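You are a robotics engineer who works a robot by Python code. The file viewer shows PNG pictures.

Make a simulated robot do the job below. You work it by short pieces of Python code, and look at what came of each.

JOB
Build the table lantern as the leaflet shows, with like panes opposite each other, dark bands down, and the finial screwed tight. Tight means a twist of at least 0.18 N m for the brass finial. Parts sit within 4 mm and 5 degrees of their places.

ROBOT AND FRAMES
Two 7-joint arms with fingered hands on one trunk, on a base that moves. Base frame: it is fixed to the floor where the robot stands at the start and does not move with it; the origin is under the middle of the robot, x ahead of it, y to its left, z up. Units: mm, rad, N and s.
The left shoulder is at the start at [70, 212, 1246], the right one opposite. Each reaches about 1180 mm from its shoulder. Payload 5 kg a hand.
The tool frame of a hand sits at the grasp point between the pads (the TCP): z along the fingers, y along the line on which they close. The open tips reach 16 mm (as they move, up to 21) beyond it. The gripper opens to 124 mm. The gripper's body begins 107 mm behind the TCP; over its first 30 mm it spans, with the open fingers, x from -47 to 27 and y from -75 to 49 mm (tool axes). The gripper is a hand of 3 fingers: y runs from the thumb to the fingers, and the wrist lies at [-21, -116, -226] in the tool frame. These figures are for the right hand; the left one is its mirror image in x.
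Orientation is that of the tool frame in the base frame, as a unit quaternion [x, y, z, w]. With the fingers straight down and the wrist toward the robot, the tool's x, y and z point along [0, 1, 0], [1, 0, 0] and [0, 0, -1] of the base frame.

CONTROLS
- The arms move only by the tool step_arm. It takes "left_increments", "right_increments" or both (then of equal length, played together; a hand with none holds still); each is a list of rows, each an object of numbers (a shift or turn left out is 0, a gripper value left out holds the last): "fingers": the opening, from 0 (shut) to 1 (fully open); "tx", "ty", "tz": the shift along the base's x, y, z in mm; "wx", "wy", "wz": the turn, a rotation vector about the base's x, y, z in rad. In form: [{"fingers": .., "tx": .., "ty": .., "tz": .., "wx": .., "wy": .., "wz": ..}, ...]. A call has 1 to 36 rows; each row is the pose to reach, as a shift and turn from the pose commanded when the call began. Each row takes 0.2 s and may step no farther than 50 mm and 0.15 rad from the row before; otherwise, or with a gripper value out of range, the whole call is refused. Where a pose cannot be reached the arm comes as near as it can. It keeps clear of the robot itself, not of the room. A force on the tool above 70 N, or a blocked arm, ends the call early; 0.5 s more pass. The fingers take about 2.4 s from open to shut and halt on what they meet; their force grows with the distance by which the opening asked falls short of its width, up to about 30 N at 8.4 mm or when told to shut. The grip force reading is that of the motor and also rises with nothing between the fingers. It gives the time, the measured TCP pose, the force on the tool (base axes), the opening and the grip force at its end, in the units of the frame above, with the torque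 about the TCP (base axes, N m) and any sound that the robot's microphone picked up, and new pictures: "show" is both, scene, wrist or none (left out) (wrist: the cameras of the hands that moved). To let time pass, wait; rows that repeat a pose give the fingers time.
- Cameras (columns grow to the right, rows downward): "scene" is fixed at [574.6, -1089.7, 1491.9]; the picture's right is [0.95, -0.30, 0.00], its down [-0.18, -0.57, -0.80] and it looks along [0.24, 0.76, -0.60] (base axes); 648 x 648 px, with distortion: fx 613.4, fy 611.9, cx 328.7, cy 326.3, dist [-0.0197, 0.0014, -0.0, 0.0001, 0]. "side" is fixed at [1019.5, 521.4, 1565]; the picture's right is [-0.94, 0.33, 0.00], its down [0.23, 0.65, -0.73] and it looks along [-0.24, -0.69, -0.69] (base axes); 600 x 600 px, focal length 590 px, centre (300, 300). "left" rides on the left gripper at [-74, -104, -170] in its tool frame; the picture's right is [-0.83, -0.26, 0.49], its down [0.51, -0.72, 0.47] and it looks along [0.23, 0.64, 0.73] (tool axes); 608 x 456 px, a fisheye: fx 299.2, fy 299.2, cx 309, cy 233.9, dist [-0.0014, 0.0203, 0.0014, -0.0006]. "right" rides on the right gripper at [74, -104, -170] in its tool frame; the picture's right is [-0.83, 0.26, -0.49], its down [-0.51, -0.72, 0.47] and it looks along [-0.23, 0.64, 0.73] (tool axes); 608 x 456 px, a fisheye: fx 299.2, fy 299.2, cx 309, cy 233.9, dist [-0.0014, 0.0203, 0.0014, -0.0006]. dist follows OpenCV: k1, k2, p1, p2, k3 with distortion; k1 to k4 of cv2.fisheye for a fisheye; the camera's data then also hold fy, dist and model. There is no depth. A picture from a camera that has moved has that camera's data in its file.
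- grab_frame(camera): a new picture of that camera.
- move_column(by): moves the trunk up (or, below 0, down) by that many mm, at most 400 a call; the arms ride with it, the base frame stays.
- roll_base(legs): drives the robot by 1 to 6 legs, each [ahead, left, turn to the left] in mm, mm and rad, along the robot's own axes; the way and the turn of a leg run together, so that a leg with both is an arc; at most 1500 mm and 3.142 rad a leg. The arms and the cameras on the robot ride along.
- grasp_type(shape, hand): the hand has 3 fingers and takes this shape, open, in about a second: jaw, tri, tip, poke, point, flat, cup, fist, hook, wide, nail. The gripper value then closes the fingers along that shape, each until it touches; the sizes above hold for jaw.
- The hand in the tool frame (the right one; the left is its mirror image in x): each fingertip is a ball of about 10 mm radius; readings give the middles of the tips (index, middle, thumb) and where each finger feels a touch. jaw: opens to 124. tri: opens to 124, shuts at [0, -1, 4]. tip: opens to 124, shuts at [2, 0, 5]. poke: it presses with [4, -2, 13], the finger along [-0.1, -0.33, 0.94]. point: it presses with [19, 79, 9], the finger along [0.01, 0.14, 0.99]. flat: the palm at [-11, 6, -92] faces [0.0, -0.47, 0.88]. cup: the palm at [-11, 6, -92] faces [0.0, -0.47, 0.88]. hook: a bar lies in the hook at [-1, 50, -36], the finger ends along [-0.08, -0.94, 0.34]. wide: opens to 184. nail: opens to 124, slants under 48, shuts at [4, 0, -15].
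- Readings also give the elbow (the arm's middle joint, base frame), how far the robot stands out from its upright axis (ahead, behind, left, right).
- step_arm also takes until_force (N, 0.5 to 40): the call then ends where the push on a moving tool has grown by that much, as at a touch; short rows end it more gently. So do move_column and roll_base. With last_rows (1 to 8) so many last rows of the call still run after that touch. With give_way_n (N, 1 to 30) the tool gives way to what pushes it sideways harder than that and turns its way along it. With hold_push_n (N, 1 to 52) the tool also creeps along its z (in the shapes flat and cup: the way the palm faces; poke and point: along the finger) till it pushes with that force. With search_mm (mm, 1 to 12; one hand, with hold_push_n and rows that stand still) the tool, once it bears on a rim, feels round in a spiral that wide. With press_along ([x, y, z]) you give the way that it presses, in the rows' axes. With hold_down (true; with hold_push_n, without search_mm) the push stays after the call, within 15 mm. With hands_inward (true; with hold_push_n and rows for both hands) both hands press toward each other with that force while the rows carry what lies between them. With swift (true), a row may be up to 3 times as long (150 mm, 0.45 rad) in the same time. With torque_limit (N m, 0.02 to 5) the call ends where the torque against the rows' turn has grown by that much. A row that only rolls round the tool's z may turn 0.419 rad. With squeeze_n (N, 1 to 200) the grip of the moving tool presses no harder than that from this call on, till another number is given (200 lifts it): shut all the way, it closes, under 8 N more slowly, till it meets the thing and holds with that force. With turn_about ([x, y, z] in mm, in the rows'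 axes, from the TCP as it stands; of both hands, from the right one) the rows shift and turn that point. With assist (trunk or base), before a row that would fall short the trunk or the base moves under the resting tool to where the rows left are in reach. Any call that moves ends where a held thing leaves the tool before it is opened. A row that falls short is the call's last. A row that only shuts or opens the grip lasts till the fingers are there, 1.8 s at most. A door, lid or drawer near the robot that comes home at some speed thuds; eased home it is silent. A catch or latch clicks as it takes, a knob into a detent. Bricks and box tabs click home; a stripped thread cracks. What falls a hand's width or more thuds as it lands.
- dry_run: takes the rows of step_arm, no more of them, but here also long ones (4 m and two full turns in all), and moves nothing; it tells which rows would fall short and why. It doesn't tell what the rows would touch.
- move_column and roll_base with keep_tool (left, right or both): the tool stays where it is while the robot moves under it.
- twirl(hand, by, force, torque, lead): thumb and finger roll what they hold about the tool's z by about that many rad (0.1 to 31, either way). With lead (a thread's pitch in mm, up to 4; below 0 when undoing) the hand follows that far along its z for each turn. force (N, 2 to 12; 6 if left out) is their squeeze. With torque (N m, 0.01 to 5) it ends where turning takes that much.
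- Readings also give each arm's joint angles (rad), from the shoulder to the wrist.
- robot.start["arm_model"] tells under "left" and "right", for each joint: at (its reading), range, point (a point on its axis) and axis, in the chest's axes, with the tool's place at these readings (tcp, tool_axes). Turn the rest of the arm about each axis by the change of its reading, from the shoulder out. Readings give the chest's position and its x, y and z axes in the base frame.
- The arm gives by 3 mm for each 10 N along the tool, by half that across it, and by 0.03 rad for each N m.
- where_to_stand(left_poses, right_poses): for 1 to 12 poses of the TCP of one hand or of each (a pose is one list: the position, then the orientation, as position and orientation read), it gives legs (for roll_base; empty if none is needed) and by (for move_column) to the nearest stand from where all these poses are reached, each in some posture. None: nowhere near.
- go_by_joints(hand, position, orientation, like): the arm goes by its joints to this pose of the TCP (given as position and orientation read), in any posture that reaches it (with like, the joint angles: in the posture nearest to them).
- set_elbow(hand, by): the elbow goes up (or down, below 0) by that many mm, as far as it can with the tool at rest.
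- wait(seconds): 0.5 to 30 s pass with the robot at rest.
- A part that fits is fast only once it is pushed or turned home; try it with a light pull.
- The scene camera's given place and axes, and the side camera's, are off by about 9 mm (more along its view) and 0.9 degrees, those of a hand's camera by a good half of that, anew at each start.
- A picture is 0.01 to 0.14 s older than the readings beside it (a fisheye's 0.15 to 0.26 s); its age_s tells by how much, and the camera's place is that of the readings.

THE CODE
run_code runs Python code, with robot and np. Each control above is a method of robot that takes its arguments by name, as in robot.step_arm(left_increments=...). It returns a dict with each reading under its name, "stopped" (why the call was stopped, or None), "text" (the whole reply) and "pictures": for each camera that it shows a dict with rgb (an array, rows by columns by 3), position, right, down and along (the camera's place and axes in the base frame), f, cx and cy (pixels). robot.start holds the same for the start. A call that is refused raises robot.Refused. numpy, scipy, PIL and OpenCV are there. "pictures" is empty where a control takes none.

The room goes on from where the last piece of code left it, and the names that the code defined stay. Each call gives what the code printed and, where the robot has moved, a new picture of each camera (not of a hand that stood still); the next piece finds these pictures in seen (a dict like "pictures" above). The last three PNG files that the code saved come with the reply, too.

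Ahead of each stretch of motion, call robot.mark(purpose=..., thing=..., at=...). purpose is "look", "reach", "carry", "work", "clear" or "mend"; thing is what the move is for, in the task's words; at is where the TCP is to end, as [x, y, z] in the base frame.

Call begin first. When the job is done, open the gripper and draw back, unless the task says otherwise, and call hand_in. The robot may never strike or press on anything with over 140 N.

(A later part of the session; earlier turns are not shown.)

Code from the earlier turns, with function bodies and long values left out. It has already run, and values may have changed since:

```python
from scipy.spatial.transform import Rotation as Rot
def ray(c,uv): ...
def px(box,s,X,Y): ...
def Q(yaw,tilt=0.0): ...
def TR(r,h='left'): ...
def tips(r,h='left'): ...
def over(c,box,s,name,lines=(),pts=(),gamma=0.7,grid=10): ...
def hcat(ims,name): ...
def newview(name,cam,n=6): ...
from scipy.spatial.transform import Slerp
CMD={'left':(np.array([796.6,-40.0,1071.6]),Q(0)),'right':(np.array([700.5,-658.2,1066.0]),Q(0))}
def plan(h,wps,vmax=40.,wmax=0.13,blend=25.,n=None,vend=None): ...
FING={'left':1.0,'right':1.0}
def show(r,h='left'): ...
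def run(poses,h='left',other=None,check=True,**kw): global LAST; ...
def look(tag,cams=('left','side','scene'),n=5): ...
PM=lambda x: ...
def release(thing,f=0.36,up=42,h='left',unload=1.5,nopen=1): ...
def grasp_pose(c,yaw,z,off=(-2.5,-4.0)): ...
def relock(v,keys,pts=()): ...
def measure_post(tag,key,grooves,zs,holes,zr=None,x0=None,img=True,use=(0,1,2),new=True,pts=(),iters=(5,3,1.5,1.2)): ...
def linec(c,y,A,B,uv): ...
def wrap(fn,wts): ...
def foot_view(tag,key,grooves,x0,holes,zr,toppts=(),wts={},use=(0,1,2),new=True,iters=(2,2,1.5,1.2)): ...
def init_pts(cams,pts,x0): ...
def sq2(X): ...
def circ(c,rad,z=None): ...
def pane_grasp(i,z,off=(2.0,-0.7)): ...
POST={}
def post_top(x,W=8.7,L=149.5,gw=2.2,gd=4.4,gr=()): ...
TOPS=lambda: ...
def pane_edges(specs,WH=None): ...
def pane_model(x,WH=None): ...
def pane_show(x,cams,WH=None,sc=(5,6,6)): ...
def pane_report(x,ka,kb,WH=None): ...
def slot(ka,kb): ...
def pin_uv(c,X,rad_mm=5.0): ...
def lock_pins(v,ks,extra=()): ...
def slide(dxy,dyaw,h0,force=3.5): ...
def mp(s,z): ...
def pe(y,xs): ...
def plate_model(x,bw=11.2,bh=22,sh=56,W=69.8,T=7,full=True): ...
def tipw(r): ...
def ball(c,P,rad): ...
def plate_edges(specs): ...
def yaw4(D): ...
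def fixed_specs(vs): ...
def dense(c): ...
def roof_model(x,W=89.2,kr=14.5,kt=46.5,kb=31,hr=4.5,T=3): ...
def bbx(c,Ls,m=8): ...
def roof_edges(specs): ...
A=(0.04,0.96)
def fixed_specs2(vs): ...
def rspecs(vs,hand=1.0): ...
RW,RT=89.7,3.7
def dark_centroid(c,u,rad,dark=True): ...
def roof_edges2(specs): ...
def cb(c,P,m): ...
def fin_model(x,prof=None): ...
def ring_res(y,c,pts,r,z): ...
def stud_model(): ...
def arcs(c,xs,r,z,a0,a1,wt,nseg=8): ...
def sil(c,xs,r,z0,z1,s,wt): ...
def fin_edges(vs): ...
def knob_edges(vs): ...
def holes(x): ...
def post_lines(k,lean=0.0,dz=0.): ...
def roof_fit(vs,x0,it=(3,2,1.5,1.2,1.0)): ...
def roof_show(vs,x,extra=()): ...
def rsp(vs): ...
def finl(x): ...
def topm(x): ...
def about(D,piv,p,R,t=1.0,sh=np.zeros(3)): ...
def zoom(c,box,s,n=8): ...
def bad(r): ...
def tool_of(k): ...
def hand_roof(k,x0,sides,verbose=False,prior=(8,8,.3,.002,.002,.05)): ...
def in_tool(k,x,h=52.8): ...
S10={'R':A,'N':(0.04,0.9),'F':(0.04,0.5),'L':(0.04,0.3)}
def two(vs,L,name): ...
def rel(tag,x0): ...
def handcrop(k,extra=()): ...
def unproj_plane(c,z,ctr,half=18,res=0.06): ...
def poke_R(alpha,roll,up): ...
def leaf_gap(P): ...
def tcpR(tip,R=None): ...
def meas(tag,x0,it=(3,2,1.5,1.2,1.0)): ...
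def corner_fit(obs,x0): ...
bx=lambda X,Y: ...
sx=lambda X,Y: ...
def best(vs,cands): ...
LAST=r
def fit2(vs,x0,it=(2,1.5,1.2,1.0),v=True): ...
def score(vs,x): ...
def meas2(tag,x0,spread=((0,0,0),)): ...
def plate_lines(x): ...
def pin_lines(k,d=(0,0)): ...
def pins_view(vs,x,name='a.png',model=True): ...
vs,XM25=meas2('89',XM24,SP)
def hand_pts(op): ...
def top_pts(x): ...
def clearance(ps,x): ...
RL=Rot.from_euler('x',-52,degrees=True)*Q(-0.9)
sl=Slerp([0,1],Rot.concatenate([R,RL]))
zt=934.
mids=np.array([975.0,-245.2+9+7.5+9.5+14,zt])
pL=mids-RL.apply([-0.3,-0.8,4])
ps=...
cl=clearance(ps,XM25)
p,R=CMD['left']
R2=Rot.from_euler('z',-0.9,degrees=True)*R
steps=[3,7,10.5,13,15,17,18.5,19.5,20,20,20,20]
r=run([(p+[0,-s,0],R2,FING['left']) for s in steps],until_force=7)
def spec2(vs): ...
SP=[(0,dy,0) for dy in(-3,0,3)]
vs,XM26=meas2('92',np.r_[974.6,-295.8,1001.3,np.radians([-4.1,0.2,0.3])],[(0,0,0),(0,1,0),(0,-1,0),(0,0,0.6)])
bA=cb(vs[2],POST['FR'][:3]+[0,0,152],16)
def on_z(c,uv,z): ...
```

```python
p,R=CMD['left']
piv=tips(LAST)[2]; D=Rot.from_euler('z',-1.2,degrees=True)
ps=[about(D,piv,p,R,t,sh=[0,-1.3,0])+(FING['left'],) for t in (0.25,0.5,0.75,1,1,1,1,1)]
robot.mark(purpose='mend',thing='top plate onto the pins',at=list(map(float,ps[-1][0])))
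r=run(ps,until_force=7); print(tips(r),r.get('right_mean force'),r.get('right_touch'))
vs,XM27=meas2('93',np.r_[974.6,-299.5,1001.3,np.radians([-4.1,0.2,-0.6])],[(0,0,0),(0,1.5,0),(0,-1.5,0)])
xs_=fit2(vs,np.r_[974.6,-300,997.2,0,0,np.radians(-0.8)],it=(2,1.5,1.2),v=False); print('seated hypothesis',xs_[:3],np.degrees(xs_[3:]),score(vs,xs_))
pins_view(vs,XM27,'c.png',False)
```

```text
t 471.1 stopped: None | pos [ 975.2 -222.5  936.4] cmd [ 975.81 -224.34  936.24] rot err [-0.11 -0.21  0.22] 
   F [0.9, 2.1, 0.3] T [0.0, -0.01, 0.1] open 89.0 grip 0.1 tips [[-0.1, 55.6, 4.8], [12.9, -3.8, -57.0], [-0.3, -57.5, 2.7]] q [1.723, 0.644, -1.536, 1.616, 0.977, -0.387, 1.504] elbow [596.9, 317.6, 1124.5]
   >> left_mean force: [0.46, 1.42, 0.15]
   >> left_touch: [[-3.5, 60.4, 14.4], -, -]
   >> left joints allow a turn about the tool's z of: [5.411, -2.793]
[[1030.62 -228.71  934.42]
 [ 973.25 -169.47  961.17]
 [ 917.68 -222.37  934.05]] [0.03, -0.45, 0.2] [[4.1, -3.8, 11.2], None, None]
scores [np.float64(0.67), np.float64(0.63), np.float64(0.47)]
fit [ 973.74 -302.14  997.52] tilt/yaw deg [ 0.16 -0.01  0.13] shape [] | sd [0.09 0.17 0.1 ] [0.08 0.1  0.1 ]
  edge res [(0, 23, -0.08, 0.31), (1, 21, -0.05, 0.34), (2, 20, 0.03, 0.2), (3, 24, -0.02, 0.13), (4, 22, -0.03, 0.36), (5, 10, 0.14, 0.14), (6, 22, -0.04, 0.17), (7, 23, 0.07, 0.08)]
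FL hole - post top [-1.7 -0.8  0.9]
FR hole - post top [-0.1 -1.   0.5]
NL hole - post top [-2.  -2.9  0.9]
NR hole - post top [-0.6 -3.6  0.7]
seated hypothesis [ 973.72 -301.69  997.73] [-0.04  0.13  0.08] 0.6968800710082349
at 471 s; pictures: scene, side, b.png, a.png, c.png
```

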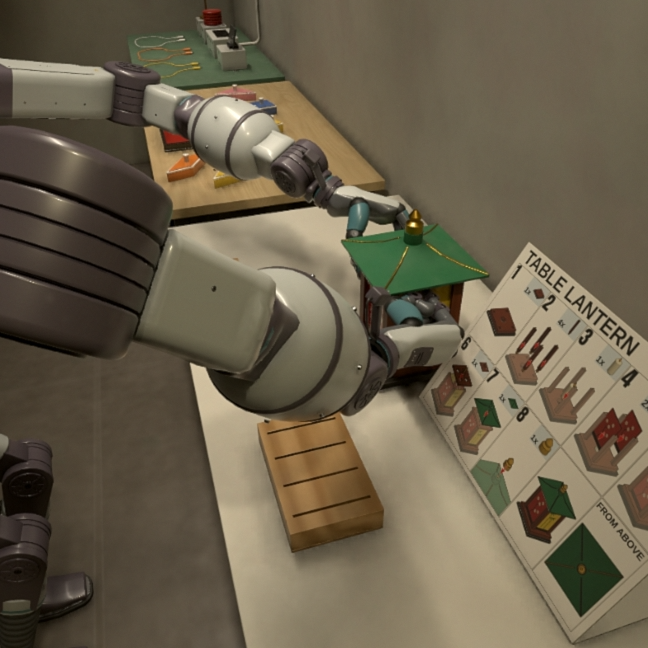

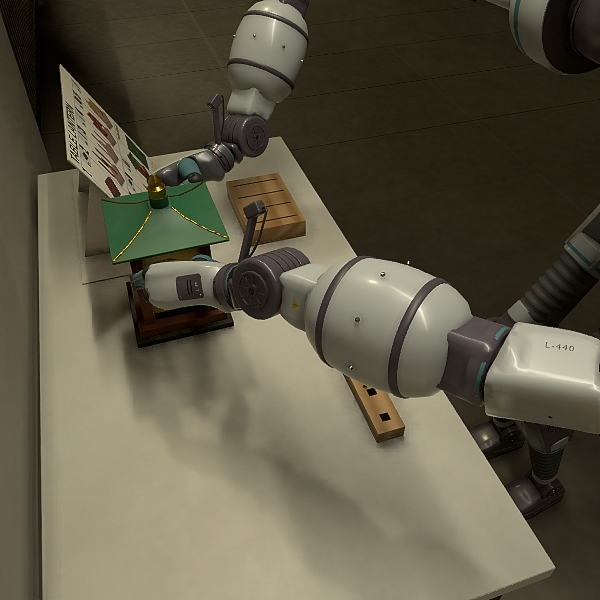

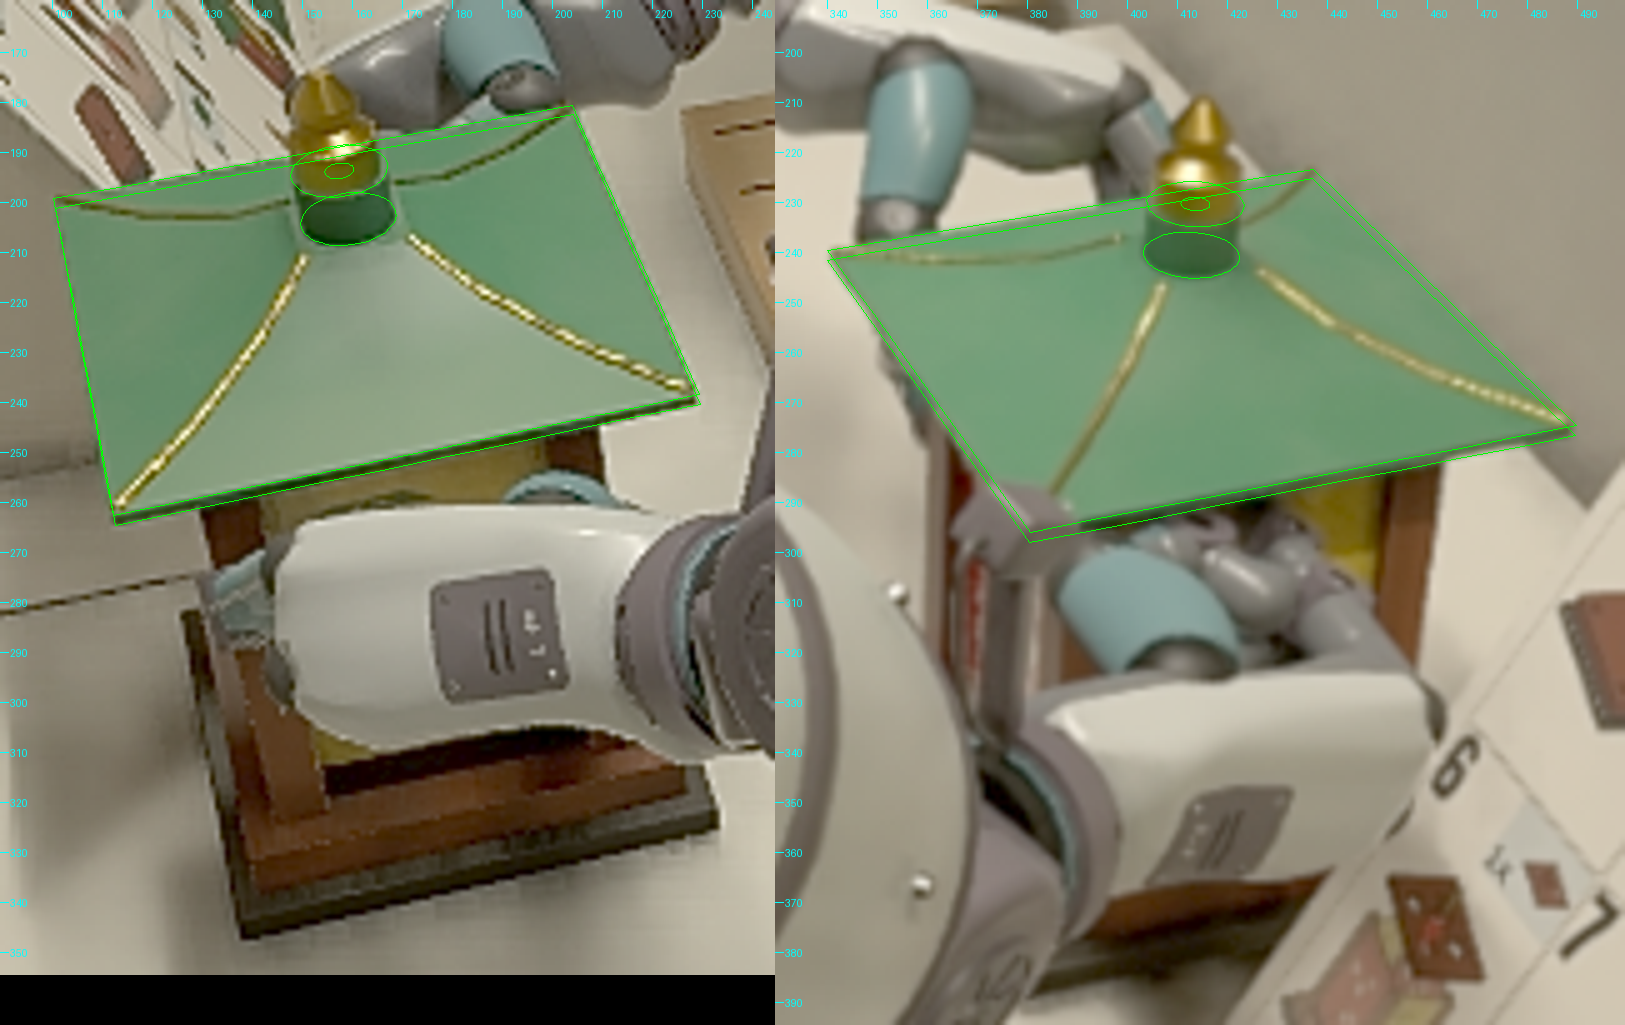

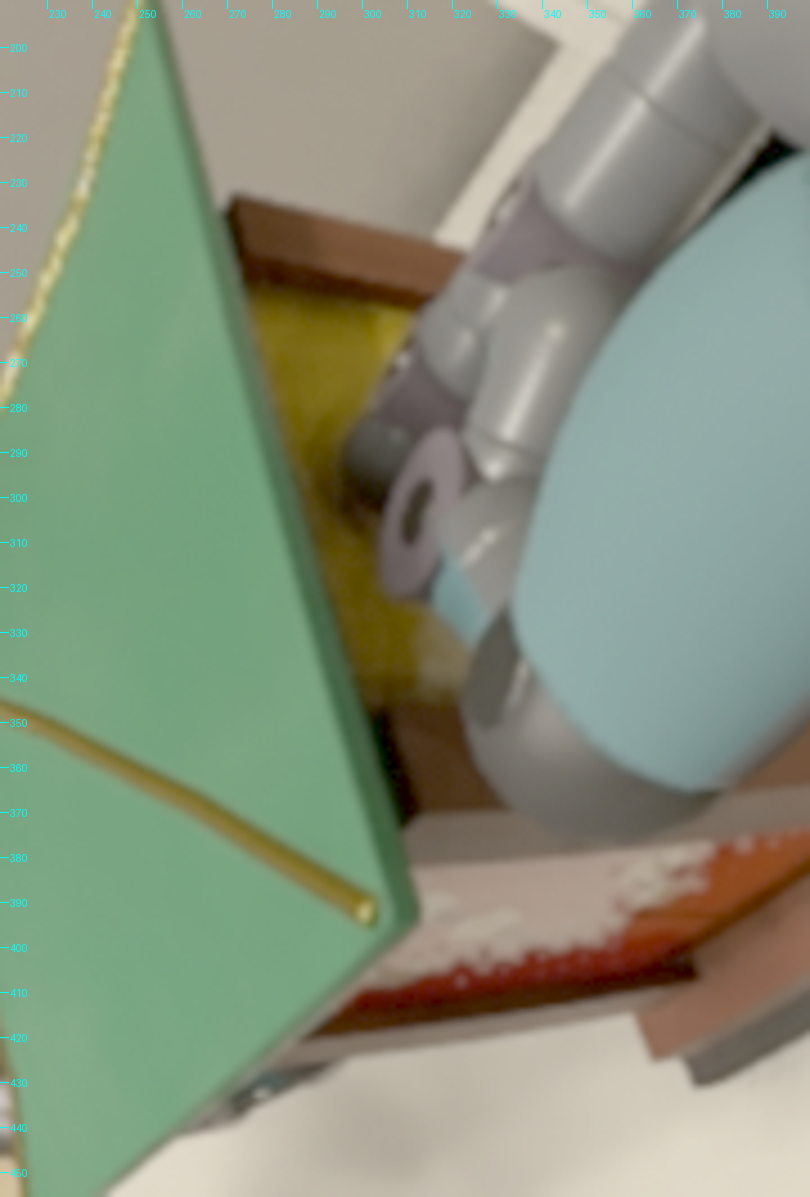

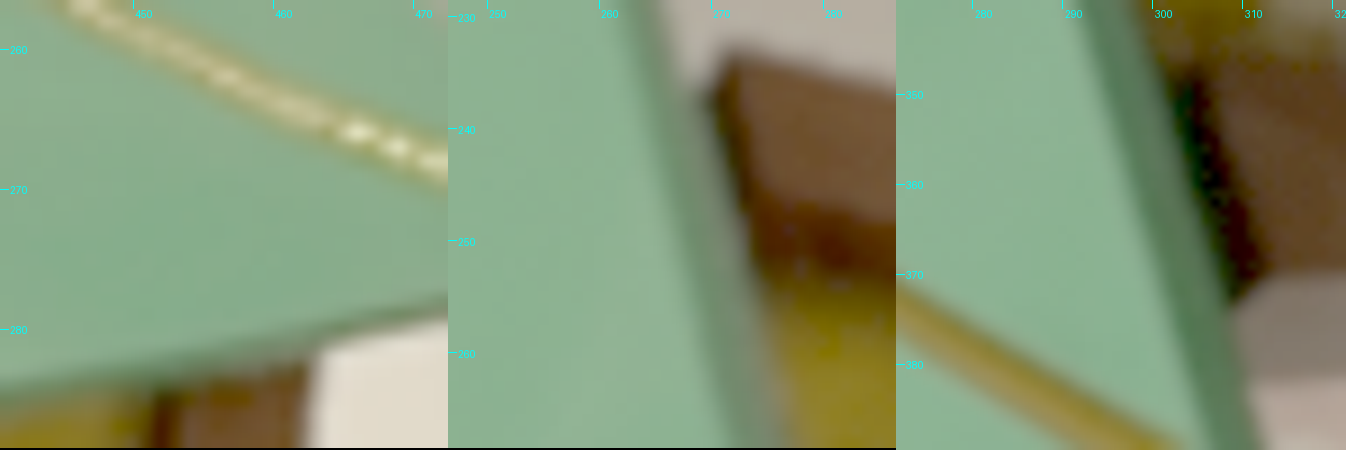

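```python
p,R=CMD['left']; pr,Rr=CMD['right']
Ru=Q(-10); pu=np.array([974.5,-300.2,1066.])-Ru.apply([-1.0,0,0])
sl=Slerp([0,1],Rot.concatenate([R,Ru]))
ps=plan('left',[(p+[0,30,3],R,0.73),(np.array([975,-150,985.]),sl(0.2),0.6),(np.array([975,-170,1075.]),sl(0.65),0.45),(pu+[0,25,48],Ru,0.42),(pu+[0,0,30],Ru,0.42),(pu,Ru,0.36)],vmax=30,wmax=0.11,blend=18)
cl=clearance(ps,xs_); print(len(ps),cl)
n=len(ps); b=[(pr+np.array([0,-14,-2])*min(1,(i+0.5)/3),Rr,1.0) for i in range(n)]
if min(c[0] for c in cl)>=8:
    robot.mark(purpose='reach',thing='finial',at=list(map(float,pu)))
    r=run(ps,'left',other=('right',b))
    def spec2(vs): return [(vs[1],{'F':(0.3,0.96),'L':A,'R':(0.7,0.96),'N':A},1.0),(vs[2],{'N':(0.3,0.96),'R':(0.3,0.96),'L':(0.04,0.4),'F':(0.04,0.7)},1.0)]
    vs,XM28=meas2('94',xs_,[(0,0,0),(1,2,-1)])
    two(vs,sum([post_lines(k,0,0) for k in POST],[]),'c.png')
    xh=hand_roof('left94',XM28,S10,True,prior=(8,8,3,.002,.002,.05)); print('collar in tool',in_tool('left94',xh),in_tool('left94',XM28))
```

```text
15 [(24, 2, 924), (36, 1, 931), (38, 0, 949), (41, 0, 970), (39, 0, 992), (42, 0, 1015), (54, 0, 1038), (68, 0, 1058), (74, 0, 1071), (64, 0, 1081), (49, 0, 1091), (36, 0, 1094), (24, 0, 1078), (13, 3, 1058), (9, 3, 1051)]
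t 475.3 stopped: None | pos [ 974.6 -298.1 1064.4] cmd [ 974.67 -299.22 1066.  ] rot err [-0.4   0.12  0.18] 
   F [-0.1, 0.4, 0.1] T [-0.03, 0.03, 0.03] open 43.9 grip 0.1 tips [[-0.3, 32.3, 4.7], [12.9, -5.0, -56.9], [-0.2, -33.0, 3.7]] q [2.234, 0.246, -1.766, 1.485, 1.182, -1.15, 1.203] elbow [677.5, 142.3, 1336.4]
   >> left joints allow a turn about the tool's z of: [2.269, -2.094]
   >> right joints allow a turn about the tool's z of: [0.349, -1.92]
scores [np.float64(0.75), np.float64(0.75)]
fit [ 974.7  -300.6   997.12] tilt/yaw deg [0.01 0.12 0.79] shape [] | sd [0.1  0.15 0.1 ] [0.09 0.1  0.1 ]
  edge res [(0, 23, -0.27, 0.31), (1, 24, -0.04, 0.21), (2, 20, 0.03, 0.54), (3, 24, 0.07, 0.06), (4, 21, -0.02, 0.25), (5, 12, 0.09, 0.2), (6, 24, -0.02, 0.1), (7, 23, 0.03, 0.23)]
FL hole - post top [-1.4  1.3  0.2]
FR hole - post top [1.5 1.1 0.2]
NL hole - post top [-1.7 -2.   0.4]
NR hole - post top [ 1.  -2.7  0.5]
fit [ 974.84 -300.26  997.64] tilt/yaw deg [0.   0.13 0.76] shape [] | sd [0.17 0.1  0.16] [0.11 0.09 0.09]
  edge res [(0, 23, -0.05, 0.43), (1, 24, 0.23, 0.77), (2, 23, 0.0, 0.06), (3, 24, -0.01, 0.09)]
collar in tool [-1.26 -0.33 13.26] [-1.62 -0.41 13.79]
at 475 s; pictures: scene, right, left, side, b.png, a.png, c.png
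```

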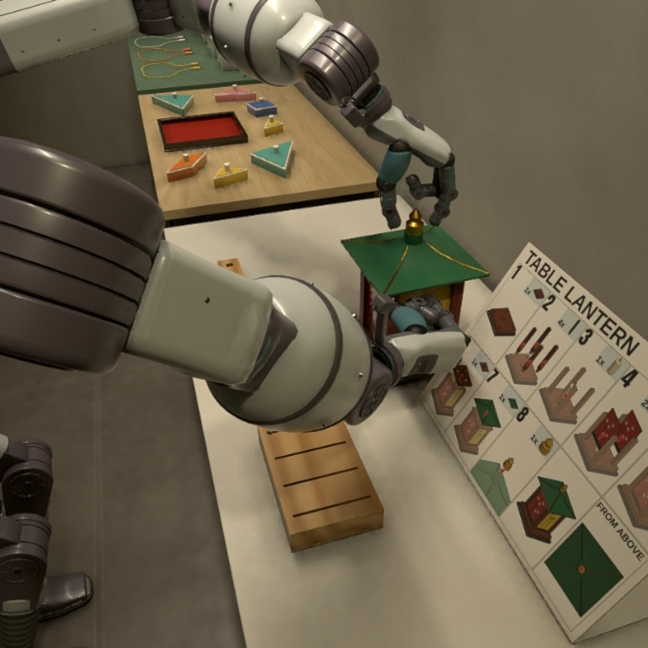

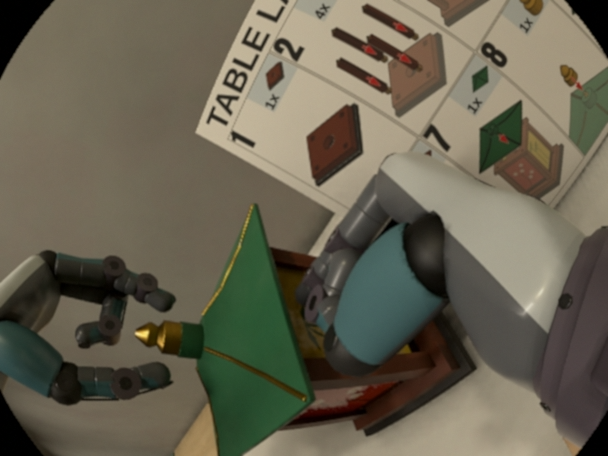

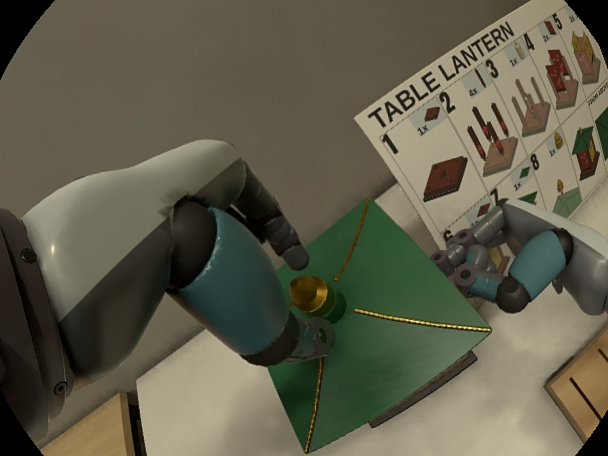

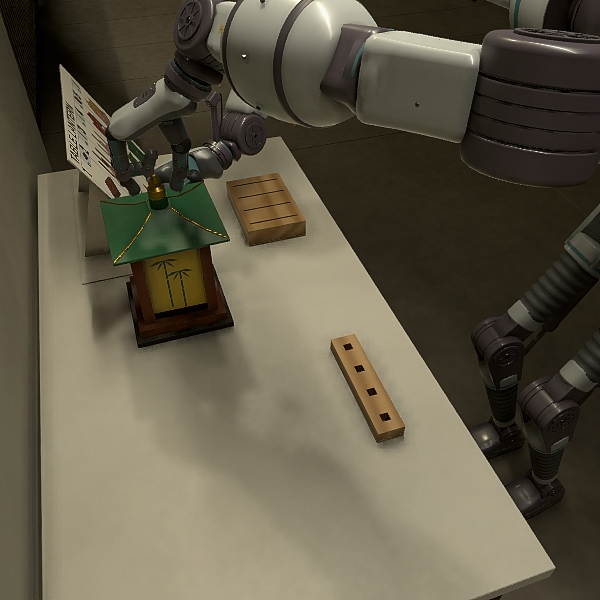

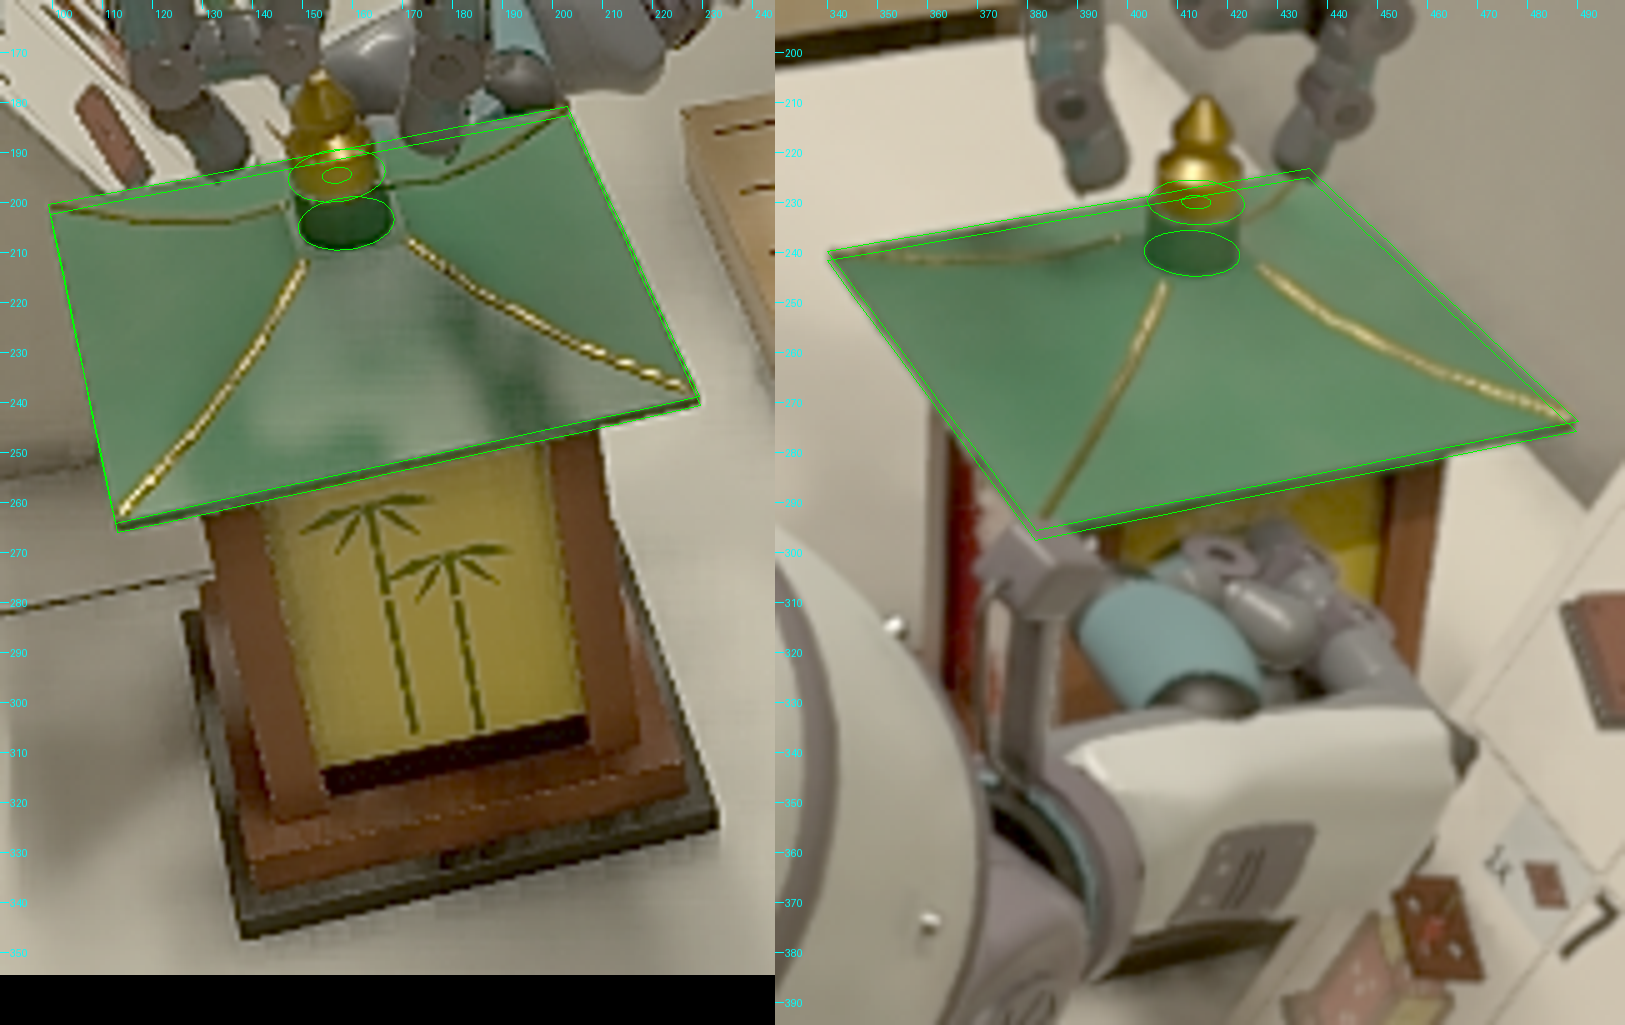

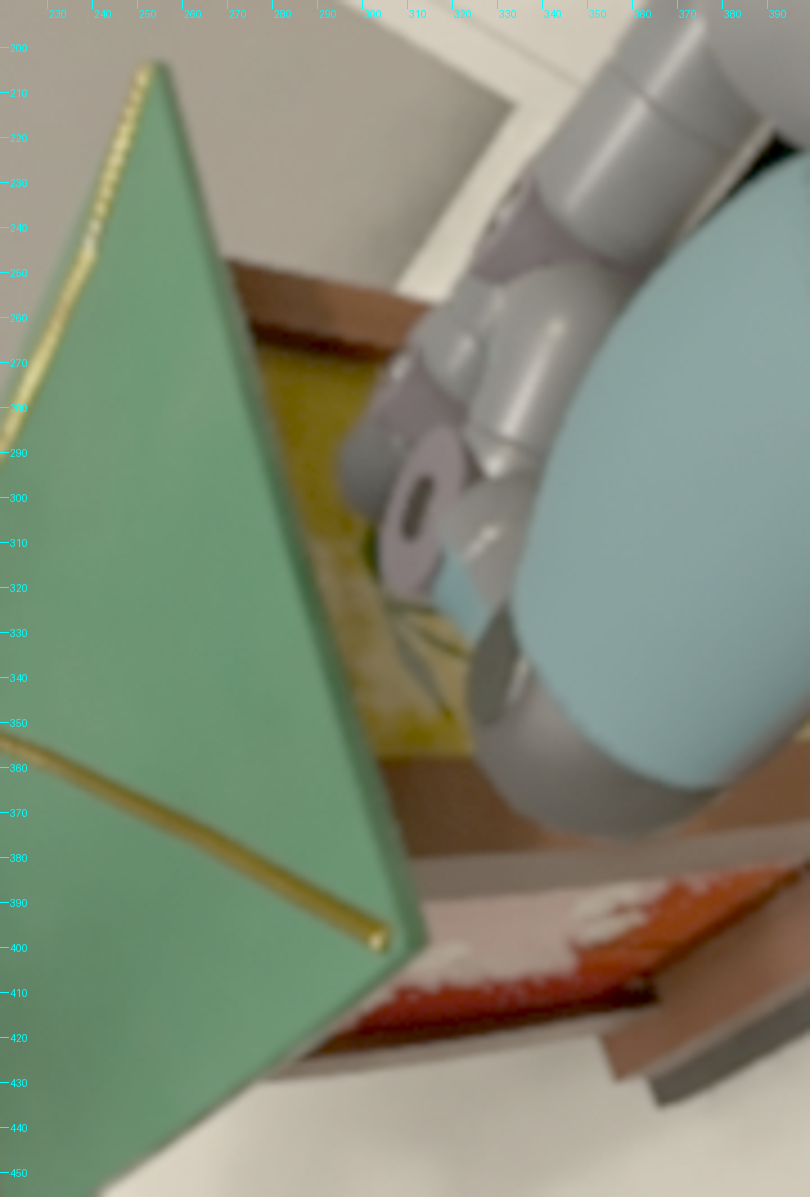

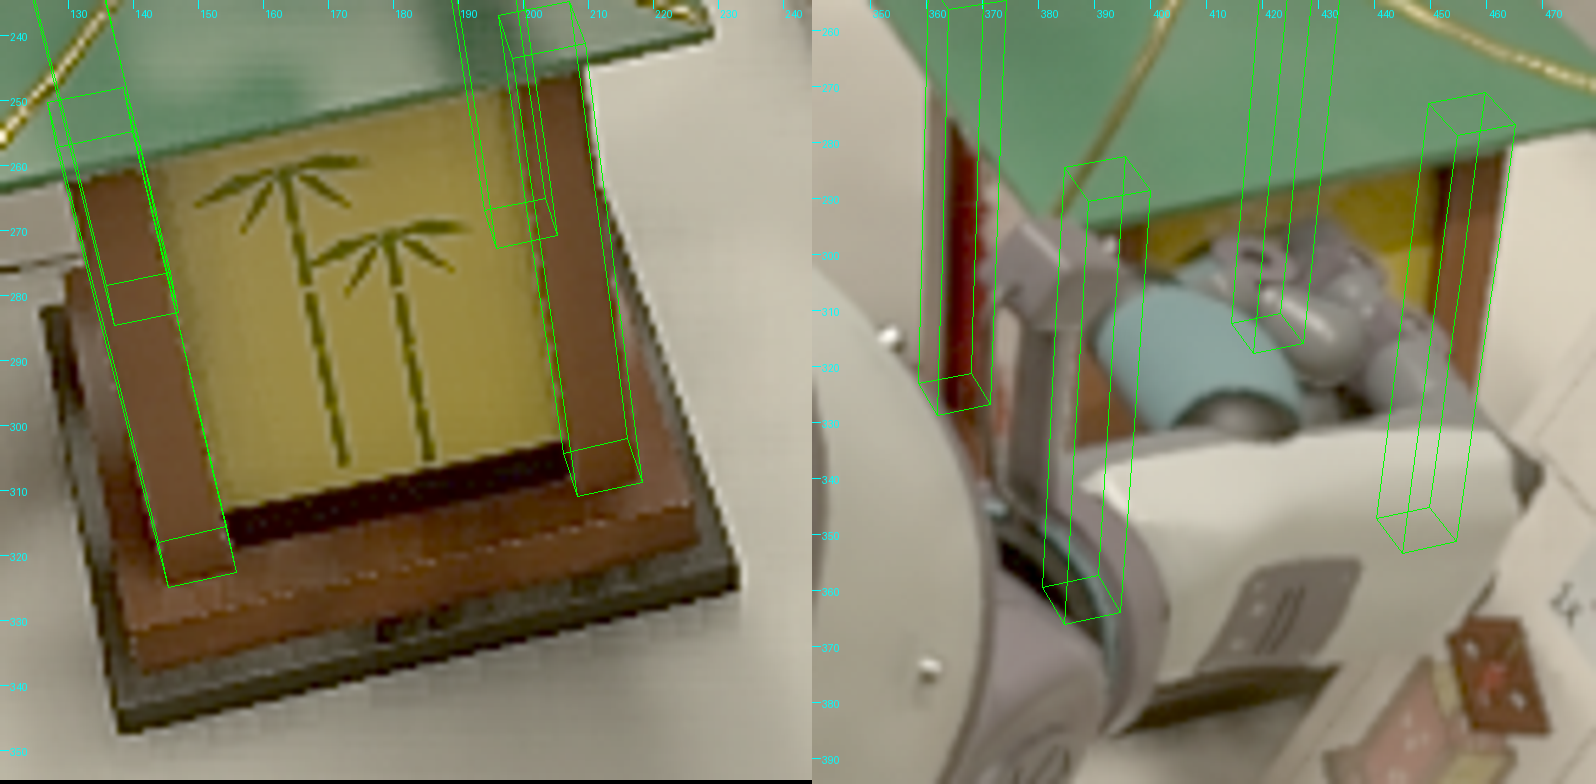

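```python
p,R=CMD['left']
pg=p+[0,0,-8.6]
robot.mark(purpose='reach',thing='finial',at=list(map(float,pg)))
r=run([(p+[0,0,-4],R,0.33),(p+[0,0,-7.5],R,0.29),(pg,R,0.27),(pg,R,0.27)],check=False)
def relL(tag,x0,S_=None):
    v=newview('left'+tag,'left',5)
    xh=hand_roof('left'+tag,x0,S_ or S10,False,prior=(8,8,3,.002,.002,.05)); e=in_tool('left'+tag,xh)
    print('collar in tool',e,'roof',xh[:3],np.degrees(xh[5]).round(2)); return e,xh
e,xh=relL('95',XM28)
if abs(e[0]+1.1)<0.8:
    r=run([(pg,R,0.15)]*4,squeeze_n=7,check=False)
    e,xh=relL('96',xh)
    vR=newview('right96','right',5)
    over(vR,(100,270,240,410),7,'a.png',[],[],0.55)
    hcat([handcrop('left96'),handcrop('left50')],'b.png')
```

```text
t 476.4 stopped: None | pos [ 975.7 -297.7 1056.2] cmd [ 974.67 -299.22 1057.4 ] rot err [-0.32  0.03  0.18] 
   F [-0.4, -0.9, 0.2] T [-0.02, -0.01, 0.01] open 34.1 grip 0.1 tips [[-0.9, 26.0, 5.3], [12.9, -4.2, -56.8], [0.4, -27.2, 3.0]] q [2.239, 0.246, -1.789, 1.487, 1.183, -1.133, 1.215] elbow [675.3, 139.2, 1336.4]
   >> left joints allow a turn about the tool's z of: [2.269, -2.094]
collar in tool [-2.58 -0.37  5.11] roof [ 973.85 -298.84  997.65] 0.73
at 476 s; pictures: scene, left, side
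```

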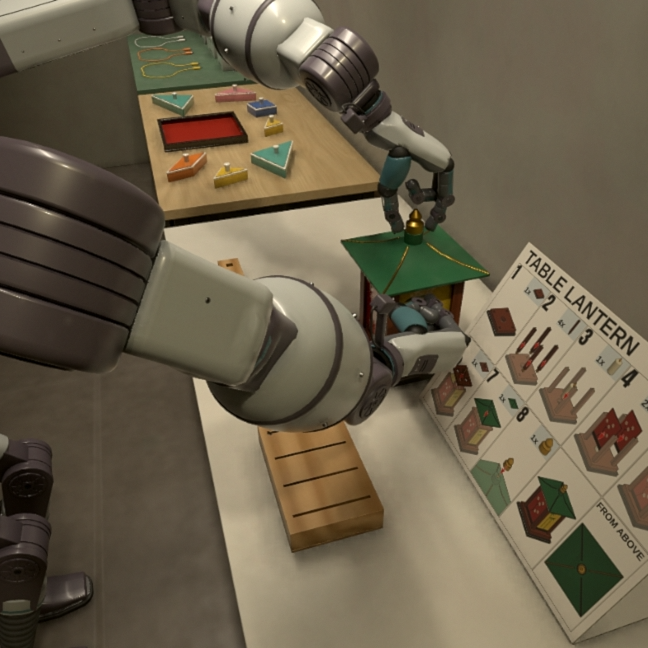

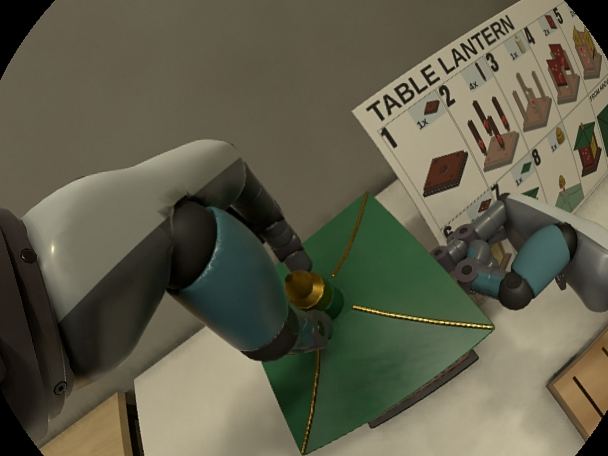

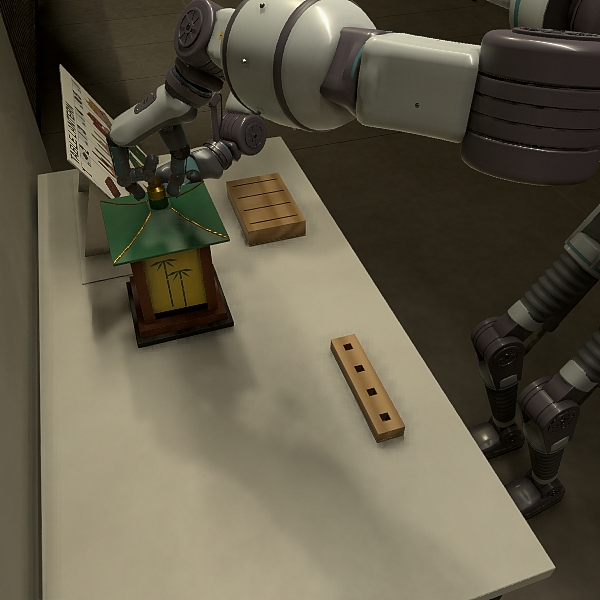

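```python
p,R=CMD['left']
pg=p+R.apply([-1.8,0,0])
r=run([(pg,R,0.27)]*2,check=False)
e,xh=relL('95',XM28)
if abs(e[0]+1.1)<0.9:
    r=run([(pg,R,0.15)]*4,squeeze_n=7,check=False)
    e,xh=relL('96',xh)
    vR=newview('right96','right',5)
    over(vR,(100,270,240,410),7,'a.png',[],[],0.55)
    hcat([handcrop('left96'),handcrop('left50')],'b.png')
```

```text
t 477.0 stopped: None | pos [ 975.5 -299.3 1056.5] cmd [ 974.36 -300.99 1057.4 ] rot err [-0.32  0.03  0.18] 
   F [0.5, 0.6, 0.7] T [0.04, -0.02, -0.02] open 34.1 grip 0.0 tips [[-0.9, 26.0, 5.3], [12.9, -4.2, -56.8], [0.4, -27.2, 3.0]] q [2.238, 0.243, -1.789, 1.487, 1.183, -1.134, 1.216] elbow [677.3, 137.9, 1337.2]
   >> left joints allow a turn about the tool's z of: [2.269, -2.094]
collar in tool [-2.14 -0.24  5.04] roof [ 974.48 -302.33  997.04] 0.86
at 477 s; pictures: scene, side
```

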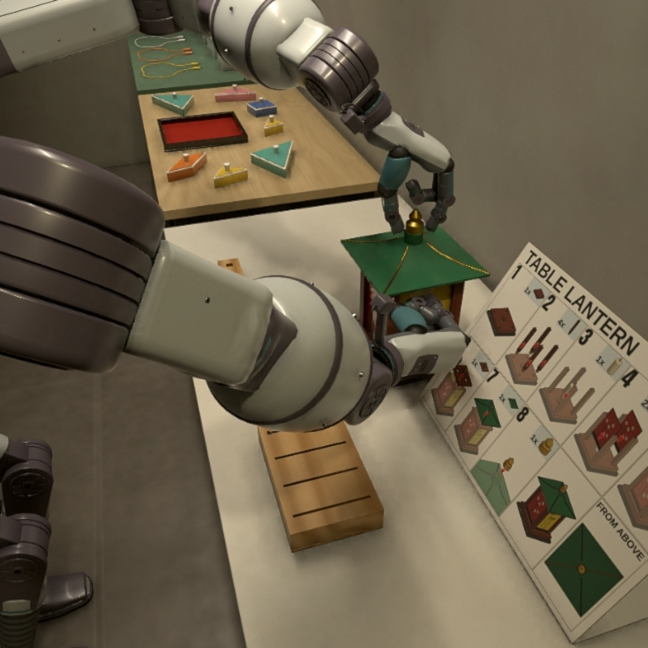

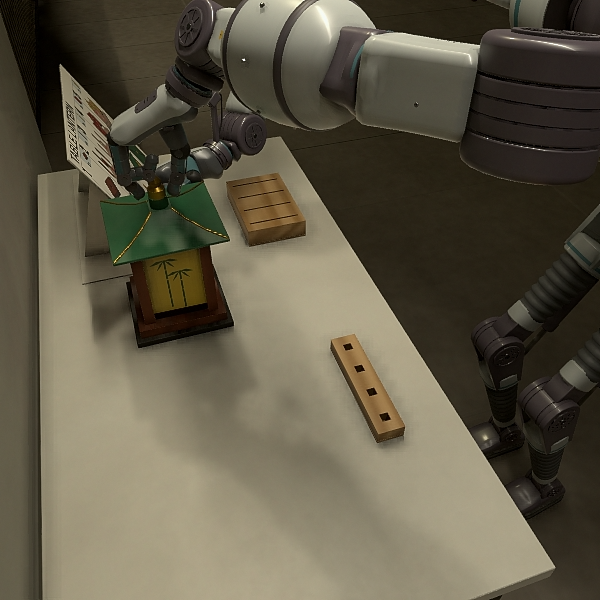

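```python
p,R=CMD['left']
pg=p+R.apply([-1.1,0,0])
r=run([(pg,R,0.27),(pg,R,0.27)]+[(pg,R,0.15)]*4,squeeze_n=7,check=False)
e,xh=relL('96',XM28)
vR=newview('right96','right',5)
over(vR,(100,270,240,410),7,'a.png',[],[],0.55)
hcat([handcrop('left96'),handcrop('left50')],'b.png')
```

```text
t 479.1 stopped: None | pos [ 975.3 -300.5 1056.6] cmd [ 974.17 -302.07 1057.4 ] rot err [-0.32  0.03  0.18] 
   F [-0.7, -0.7, 0.2] T [0.02, 0.04, 0.03] open 26.1 grip 6.7 tips [[-2.1, 20.0, 4.4], [11.5, -3.7, -68.4], [-1.4, -21.8, 3.4]] q [2.238, 0.241, -1.787, 1.485, 1.182, -1.134, 1.218] elbow [674.2, 139.3, 1337.4]
   >> left_mean force: [-0.18, 0.08, 0.26]
   >> left_touch: [[-1.2, 13.7, 5.3], -, [-0.9, -13.2, 2.7]]
   >> left joints allow a turn about the tool's z of: [2.269, -2.094]
collar in tool [-0.23 -0.71  4.41] roof [ 973.2  -300.63  998.36] 0.7
at 479 s; pictures: scene, left, side, a.png, b.png
```

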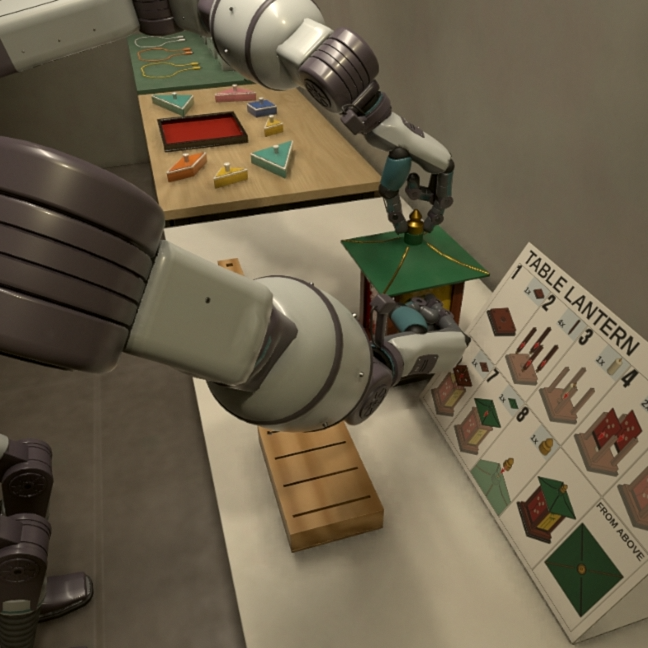

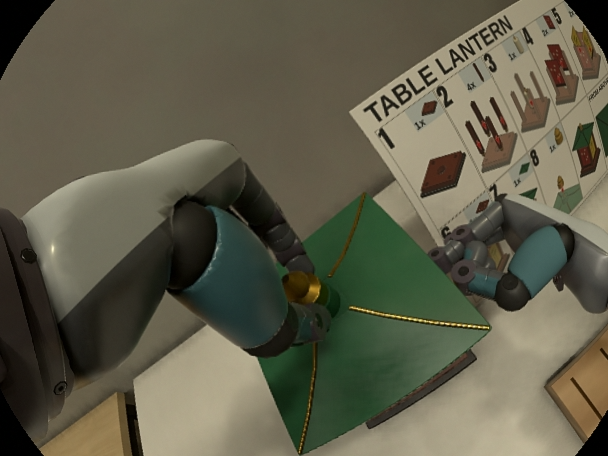

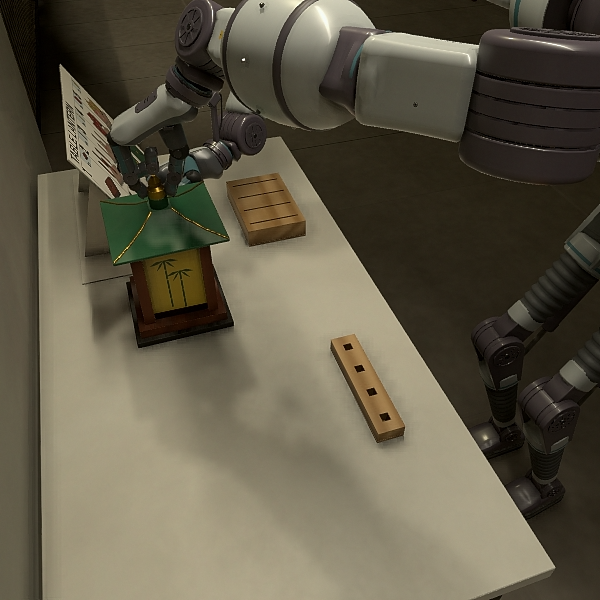

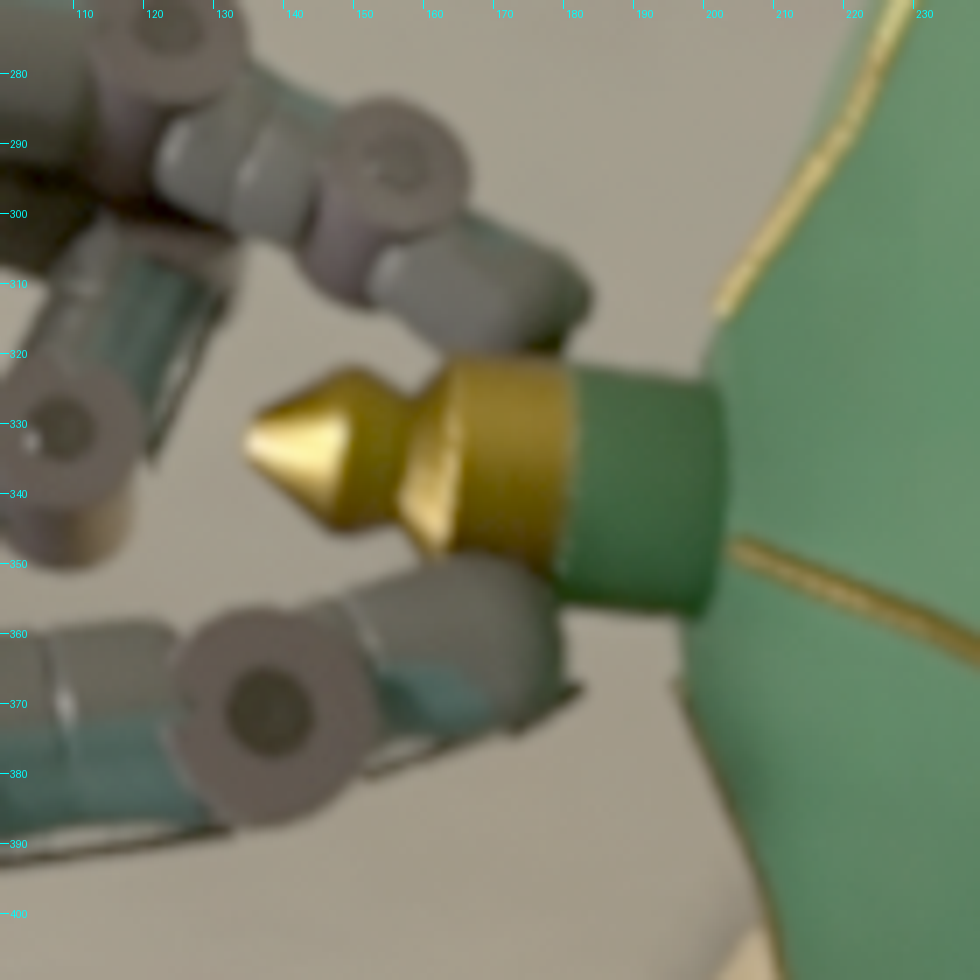

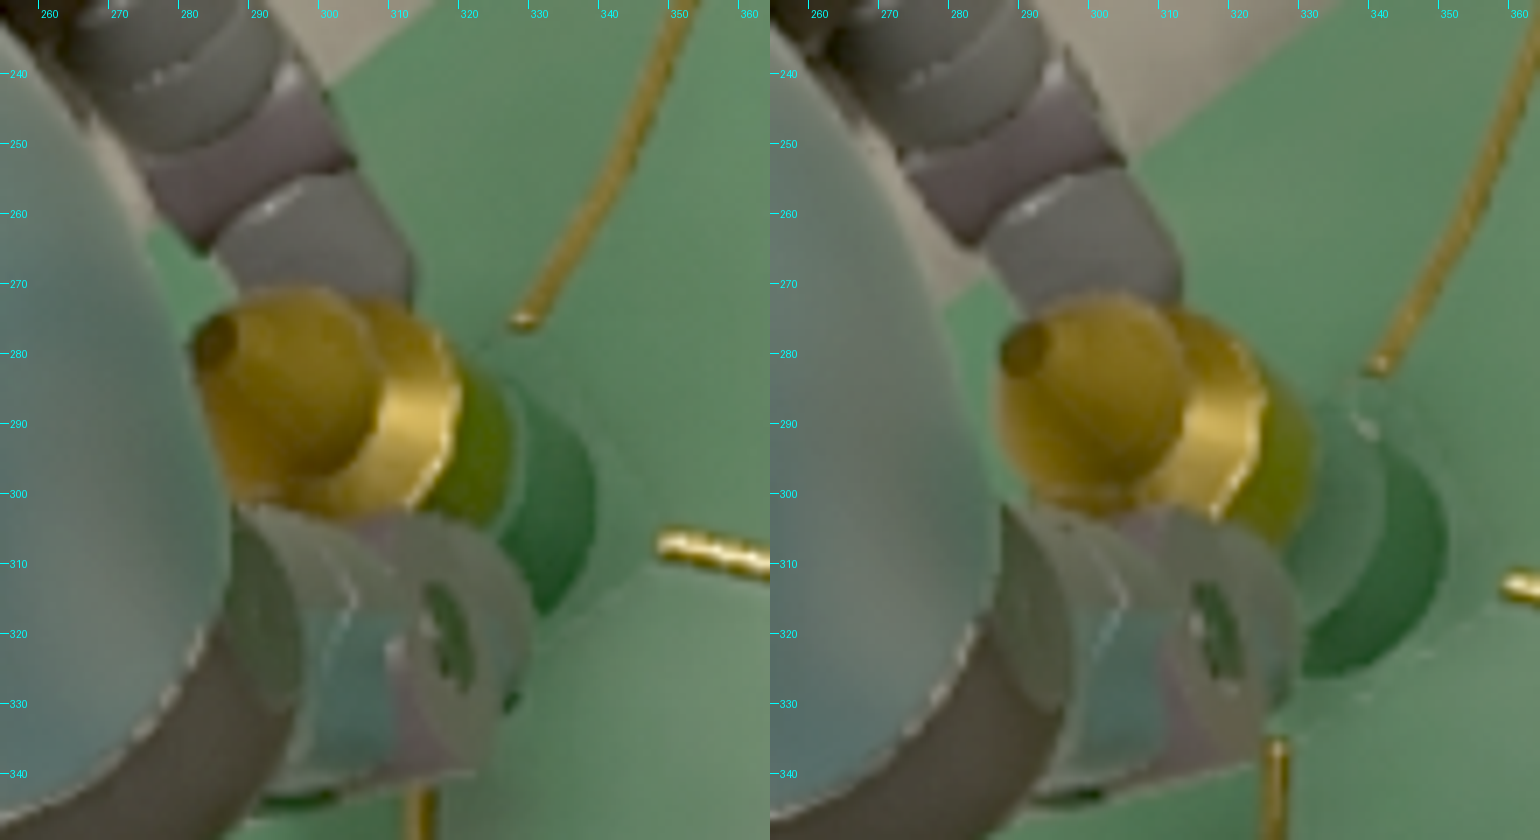

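```python
p,R=CMD['left']
ax=p+R.apply([e[0],e[1],0])
def turn_rows(total,step,dz=0.0):
    p,R=CMD['left']; n=int(np.ceil(abs(total)/step)); out=[]
    for i in range(1,n+1):
        D=Rot.from_rotvec([0,0,-total*i/n]); q,S_=about(D,ax,p,R); out.append((q+[0,0,dz*min(1,i/3)-0.2*total*i/n],S_,FING['left']))
    return out
def yaw_of(R): v=R.apply([0,1,0]); return np.degrees(np.arctan2(v[1],v[0]))
robot.mark(purpose='work',thing='finial',at=list(map(float,p)))
r=run(turn_rows(1.9,0.07,-0.5),squeeze_n=10,torque_limit=0.1)
print('hand yaw',yaw_of(TR(r)[1]))
vs,XM29=meas2('97',XM28,[(0,0,0),(0,0,-3),(0,0,-6)])
hcat([handcrop('left96'),handcrop('left97')],'a.png')
```

```text
t 480.6 stopped: stopped in row 5 (left hand): the torque grew by the amount asked; the commanded pose is now the measured one | pos [ 974.5 -301.9 1057. ] cmd [ 974.5 -301.9 1057. ] rot err [0. 0. 0.] 
   F [-0.2, 0.0, 0.6] T [0.03, -0.03, 0.14] open 21.3 grip 10.1 tips [[-2.1, 20.0, 4.4], [12.0, -2.9, -71.3], [-3.4, -20.7, 3.2]] q [2.206, 0.281, -1.749, 1.48, 1.241, -1.019, 0.925] elbow [675.3, 159.5, 1321.8]
   >> left_touch: [[-2.7, 13.2, 5.0], -, [-1.4, -13.1, 3.2]]
   >> left joints allow a turn about the tool's z of: [2.094, -2.269]
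   >> stopped in row 5 (left hand): the torque grew by the amount asked; the commanded pose is now the measured one
hand yaw -24.178397974654064
scores [np.float64(0.76), np.float64(0.75), np.float64(0.75)]
fit [ 975.76 -301.84  997.26] tilt/yaw deg [ 0.07  0.01 -1.27] shape [] | sd [0.09 0.16 0.1 ] [0.09 0.11 0.09]
  edge res [(0, 23, -0.25, 0.33), (1, 23, -0.03, 0.29), (2, 20, -0.02, 0.4), (3, 24, 0.03, 0.06), (4, 23, 0.01, 0.2), (5, 10, 0.04, 0.14), (6, 24, -0.0, 0.09), (7, 24, 0.09, 0.13)]
FL hole - post top [ 1.6 -1.9  0.5]
FR hole - post top [ 0.6 -2.1  0.3]
NL hole - post top [ 1.4 -1.3  0.5]
NR hole - post top [ 0.1 -2.   0.5]
at 481 s; pictures: scene, left, side, b.png, a.png
```

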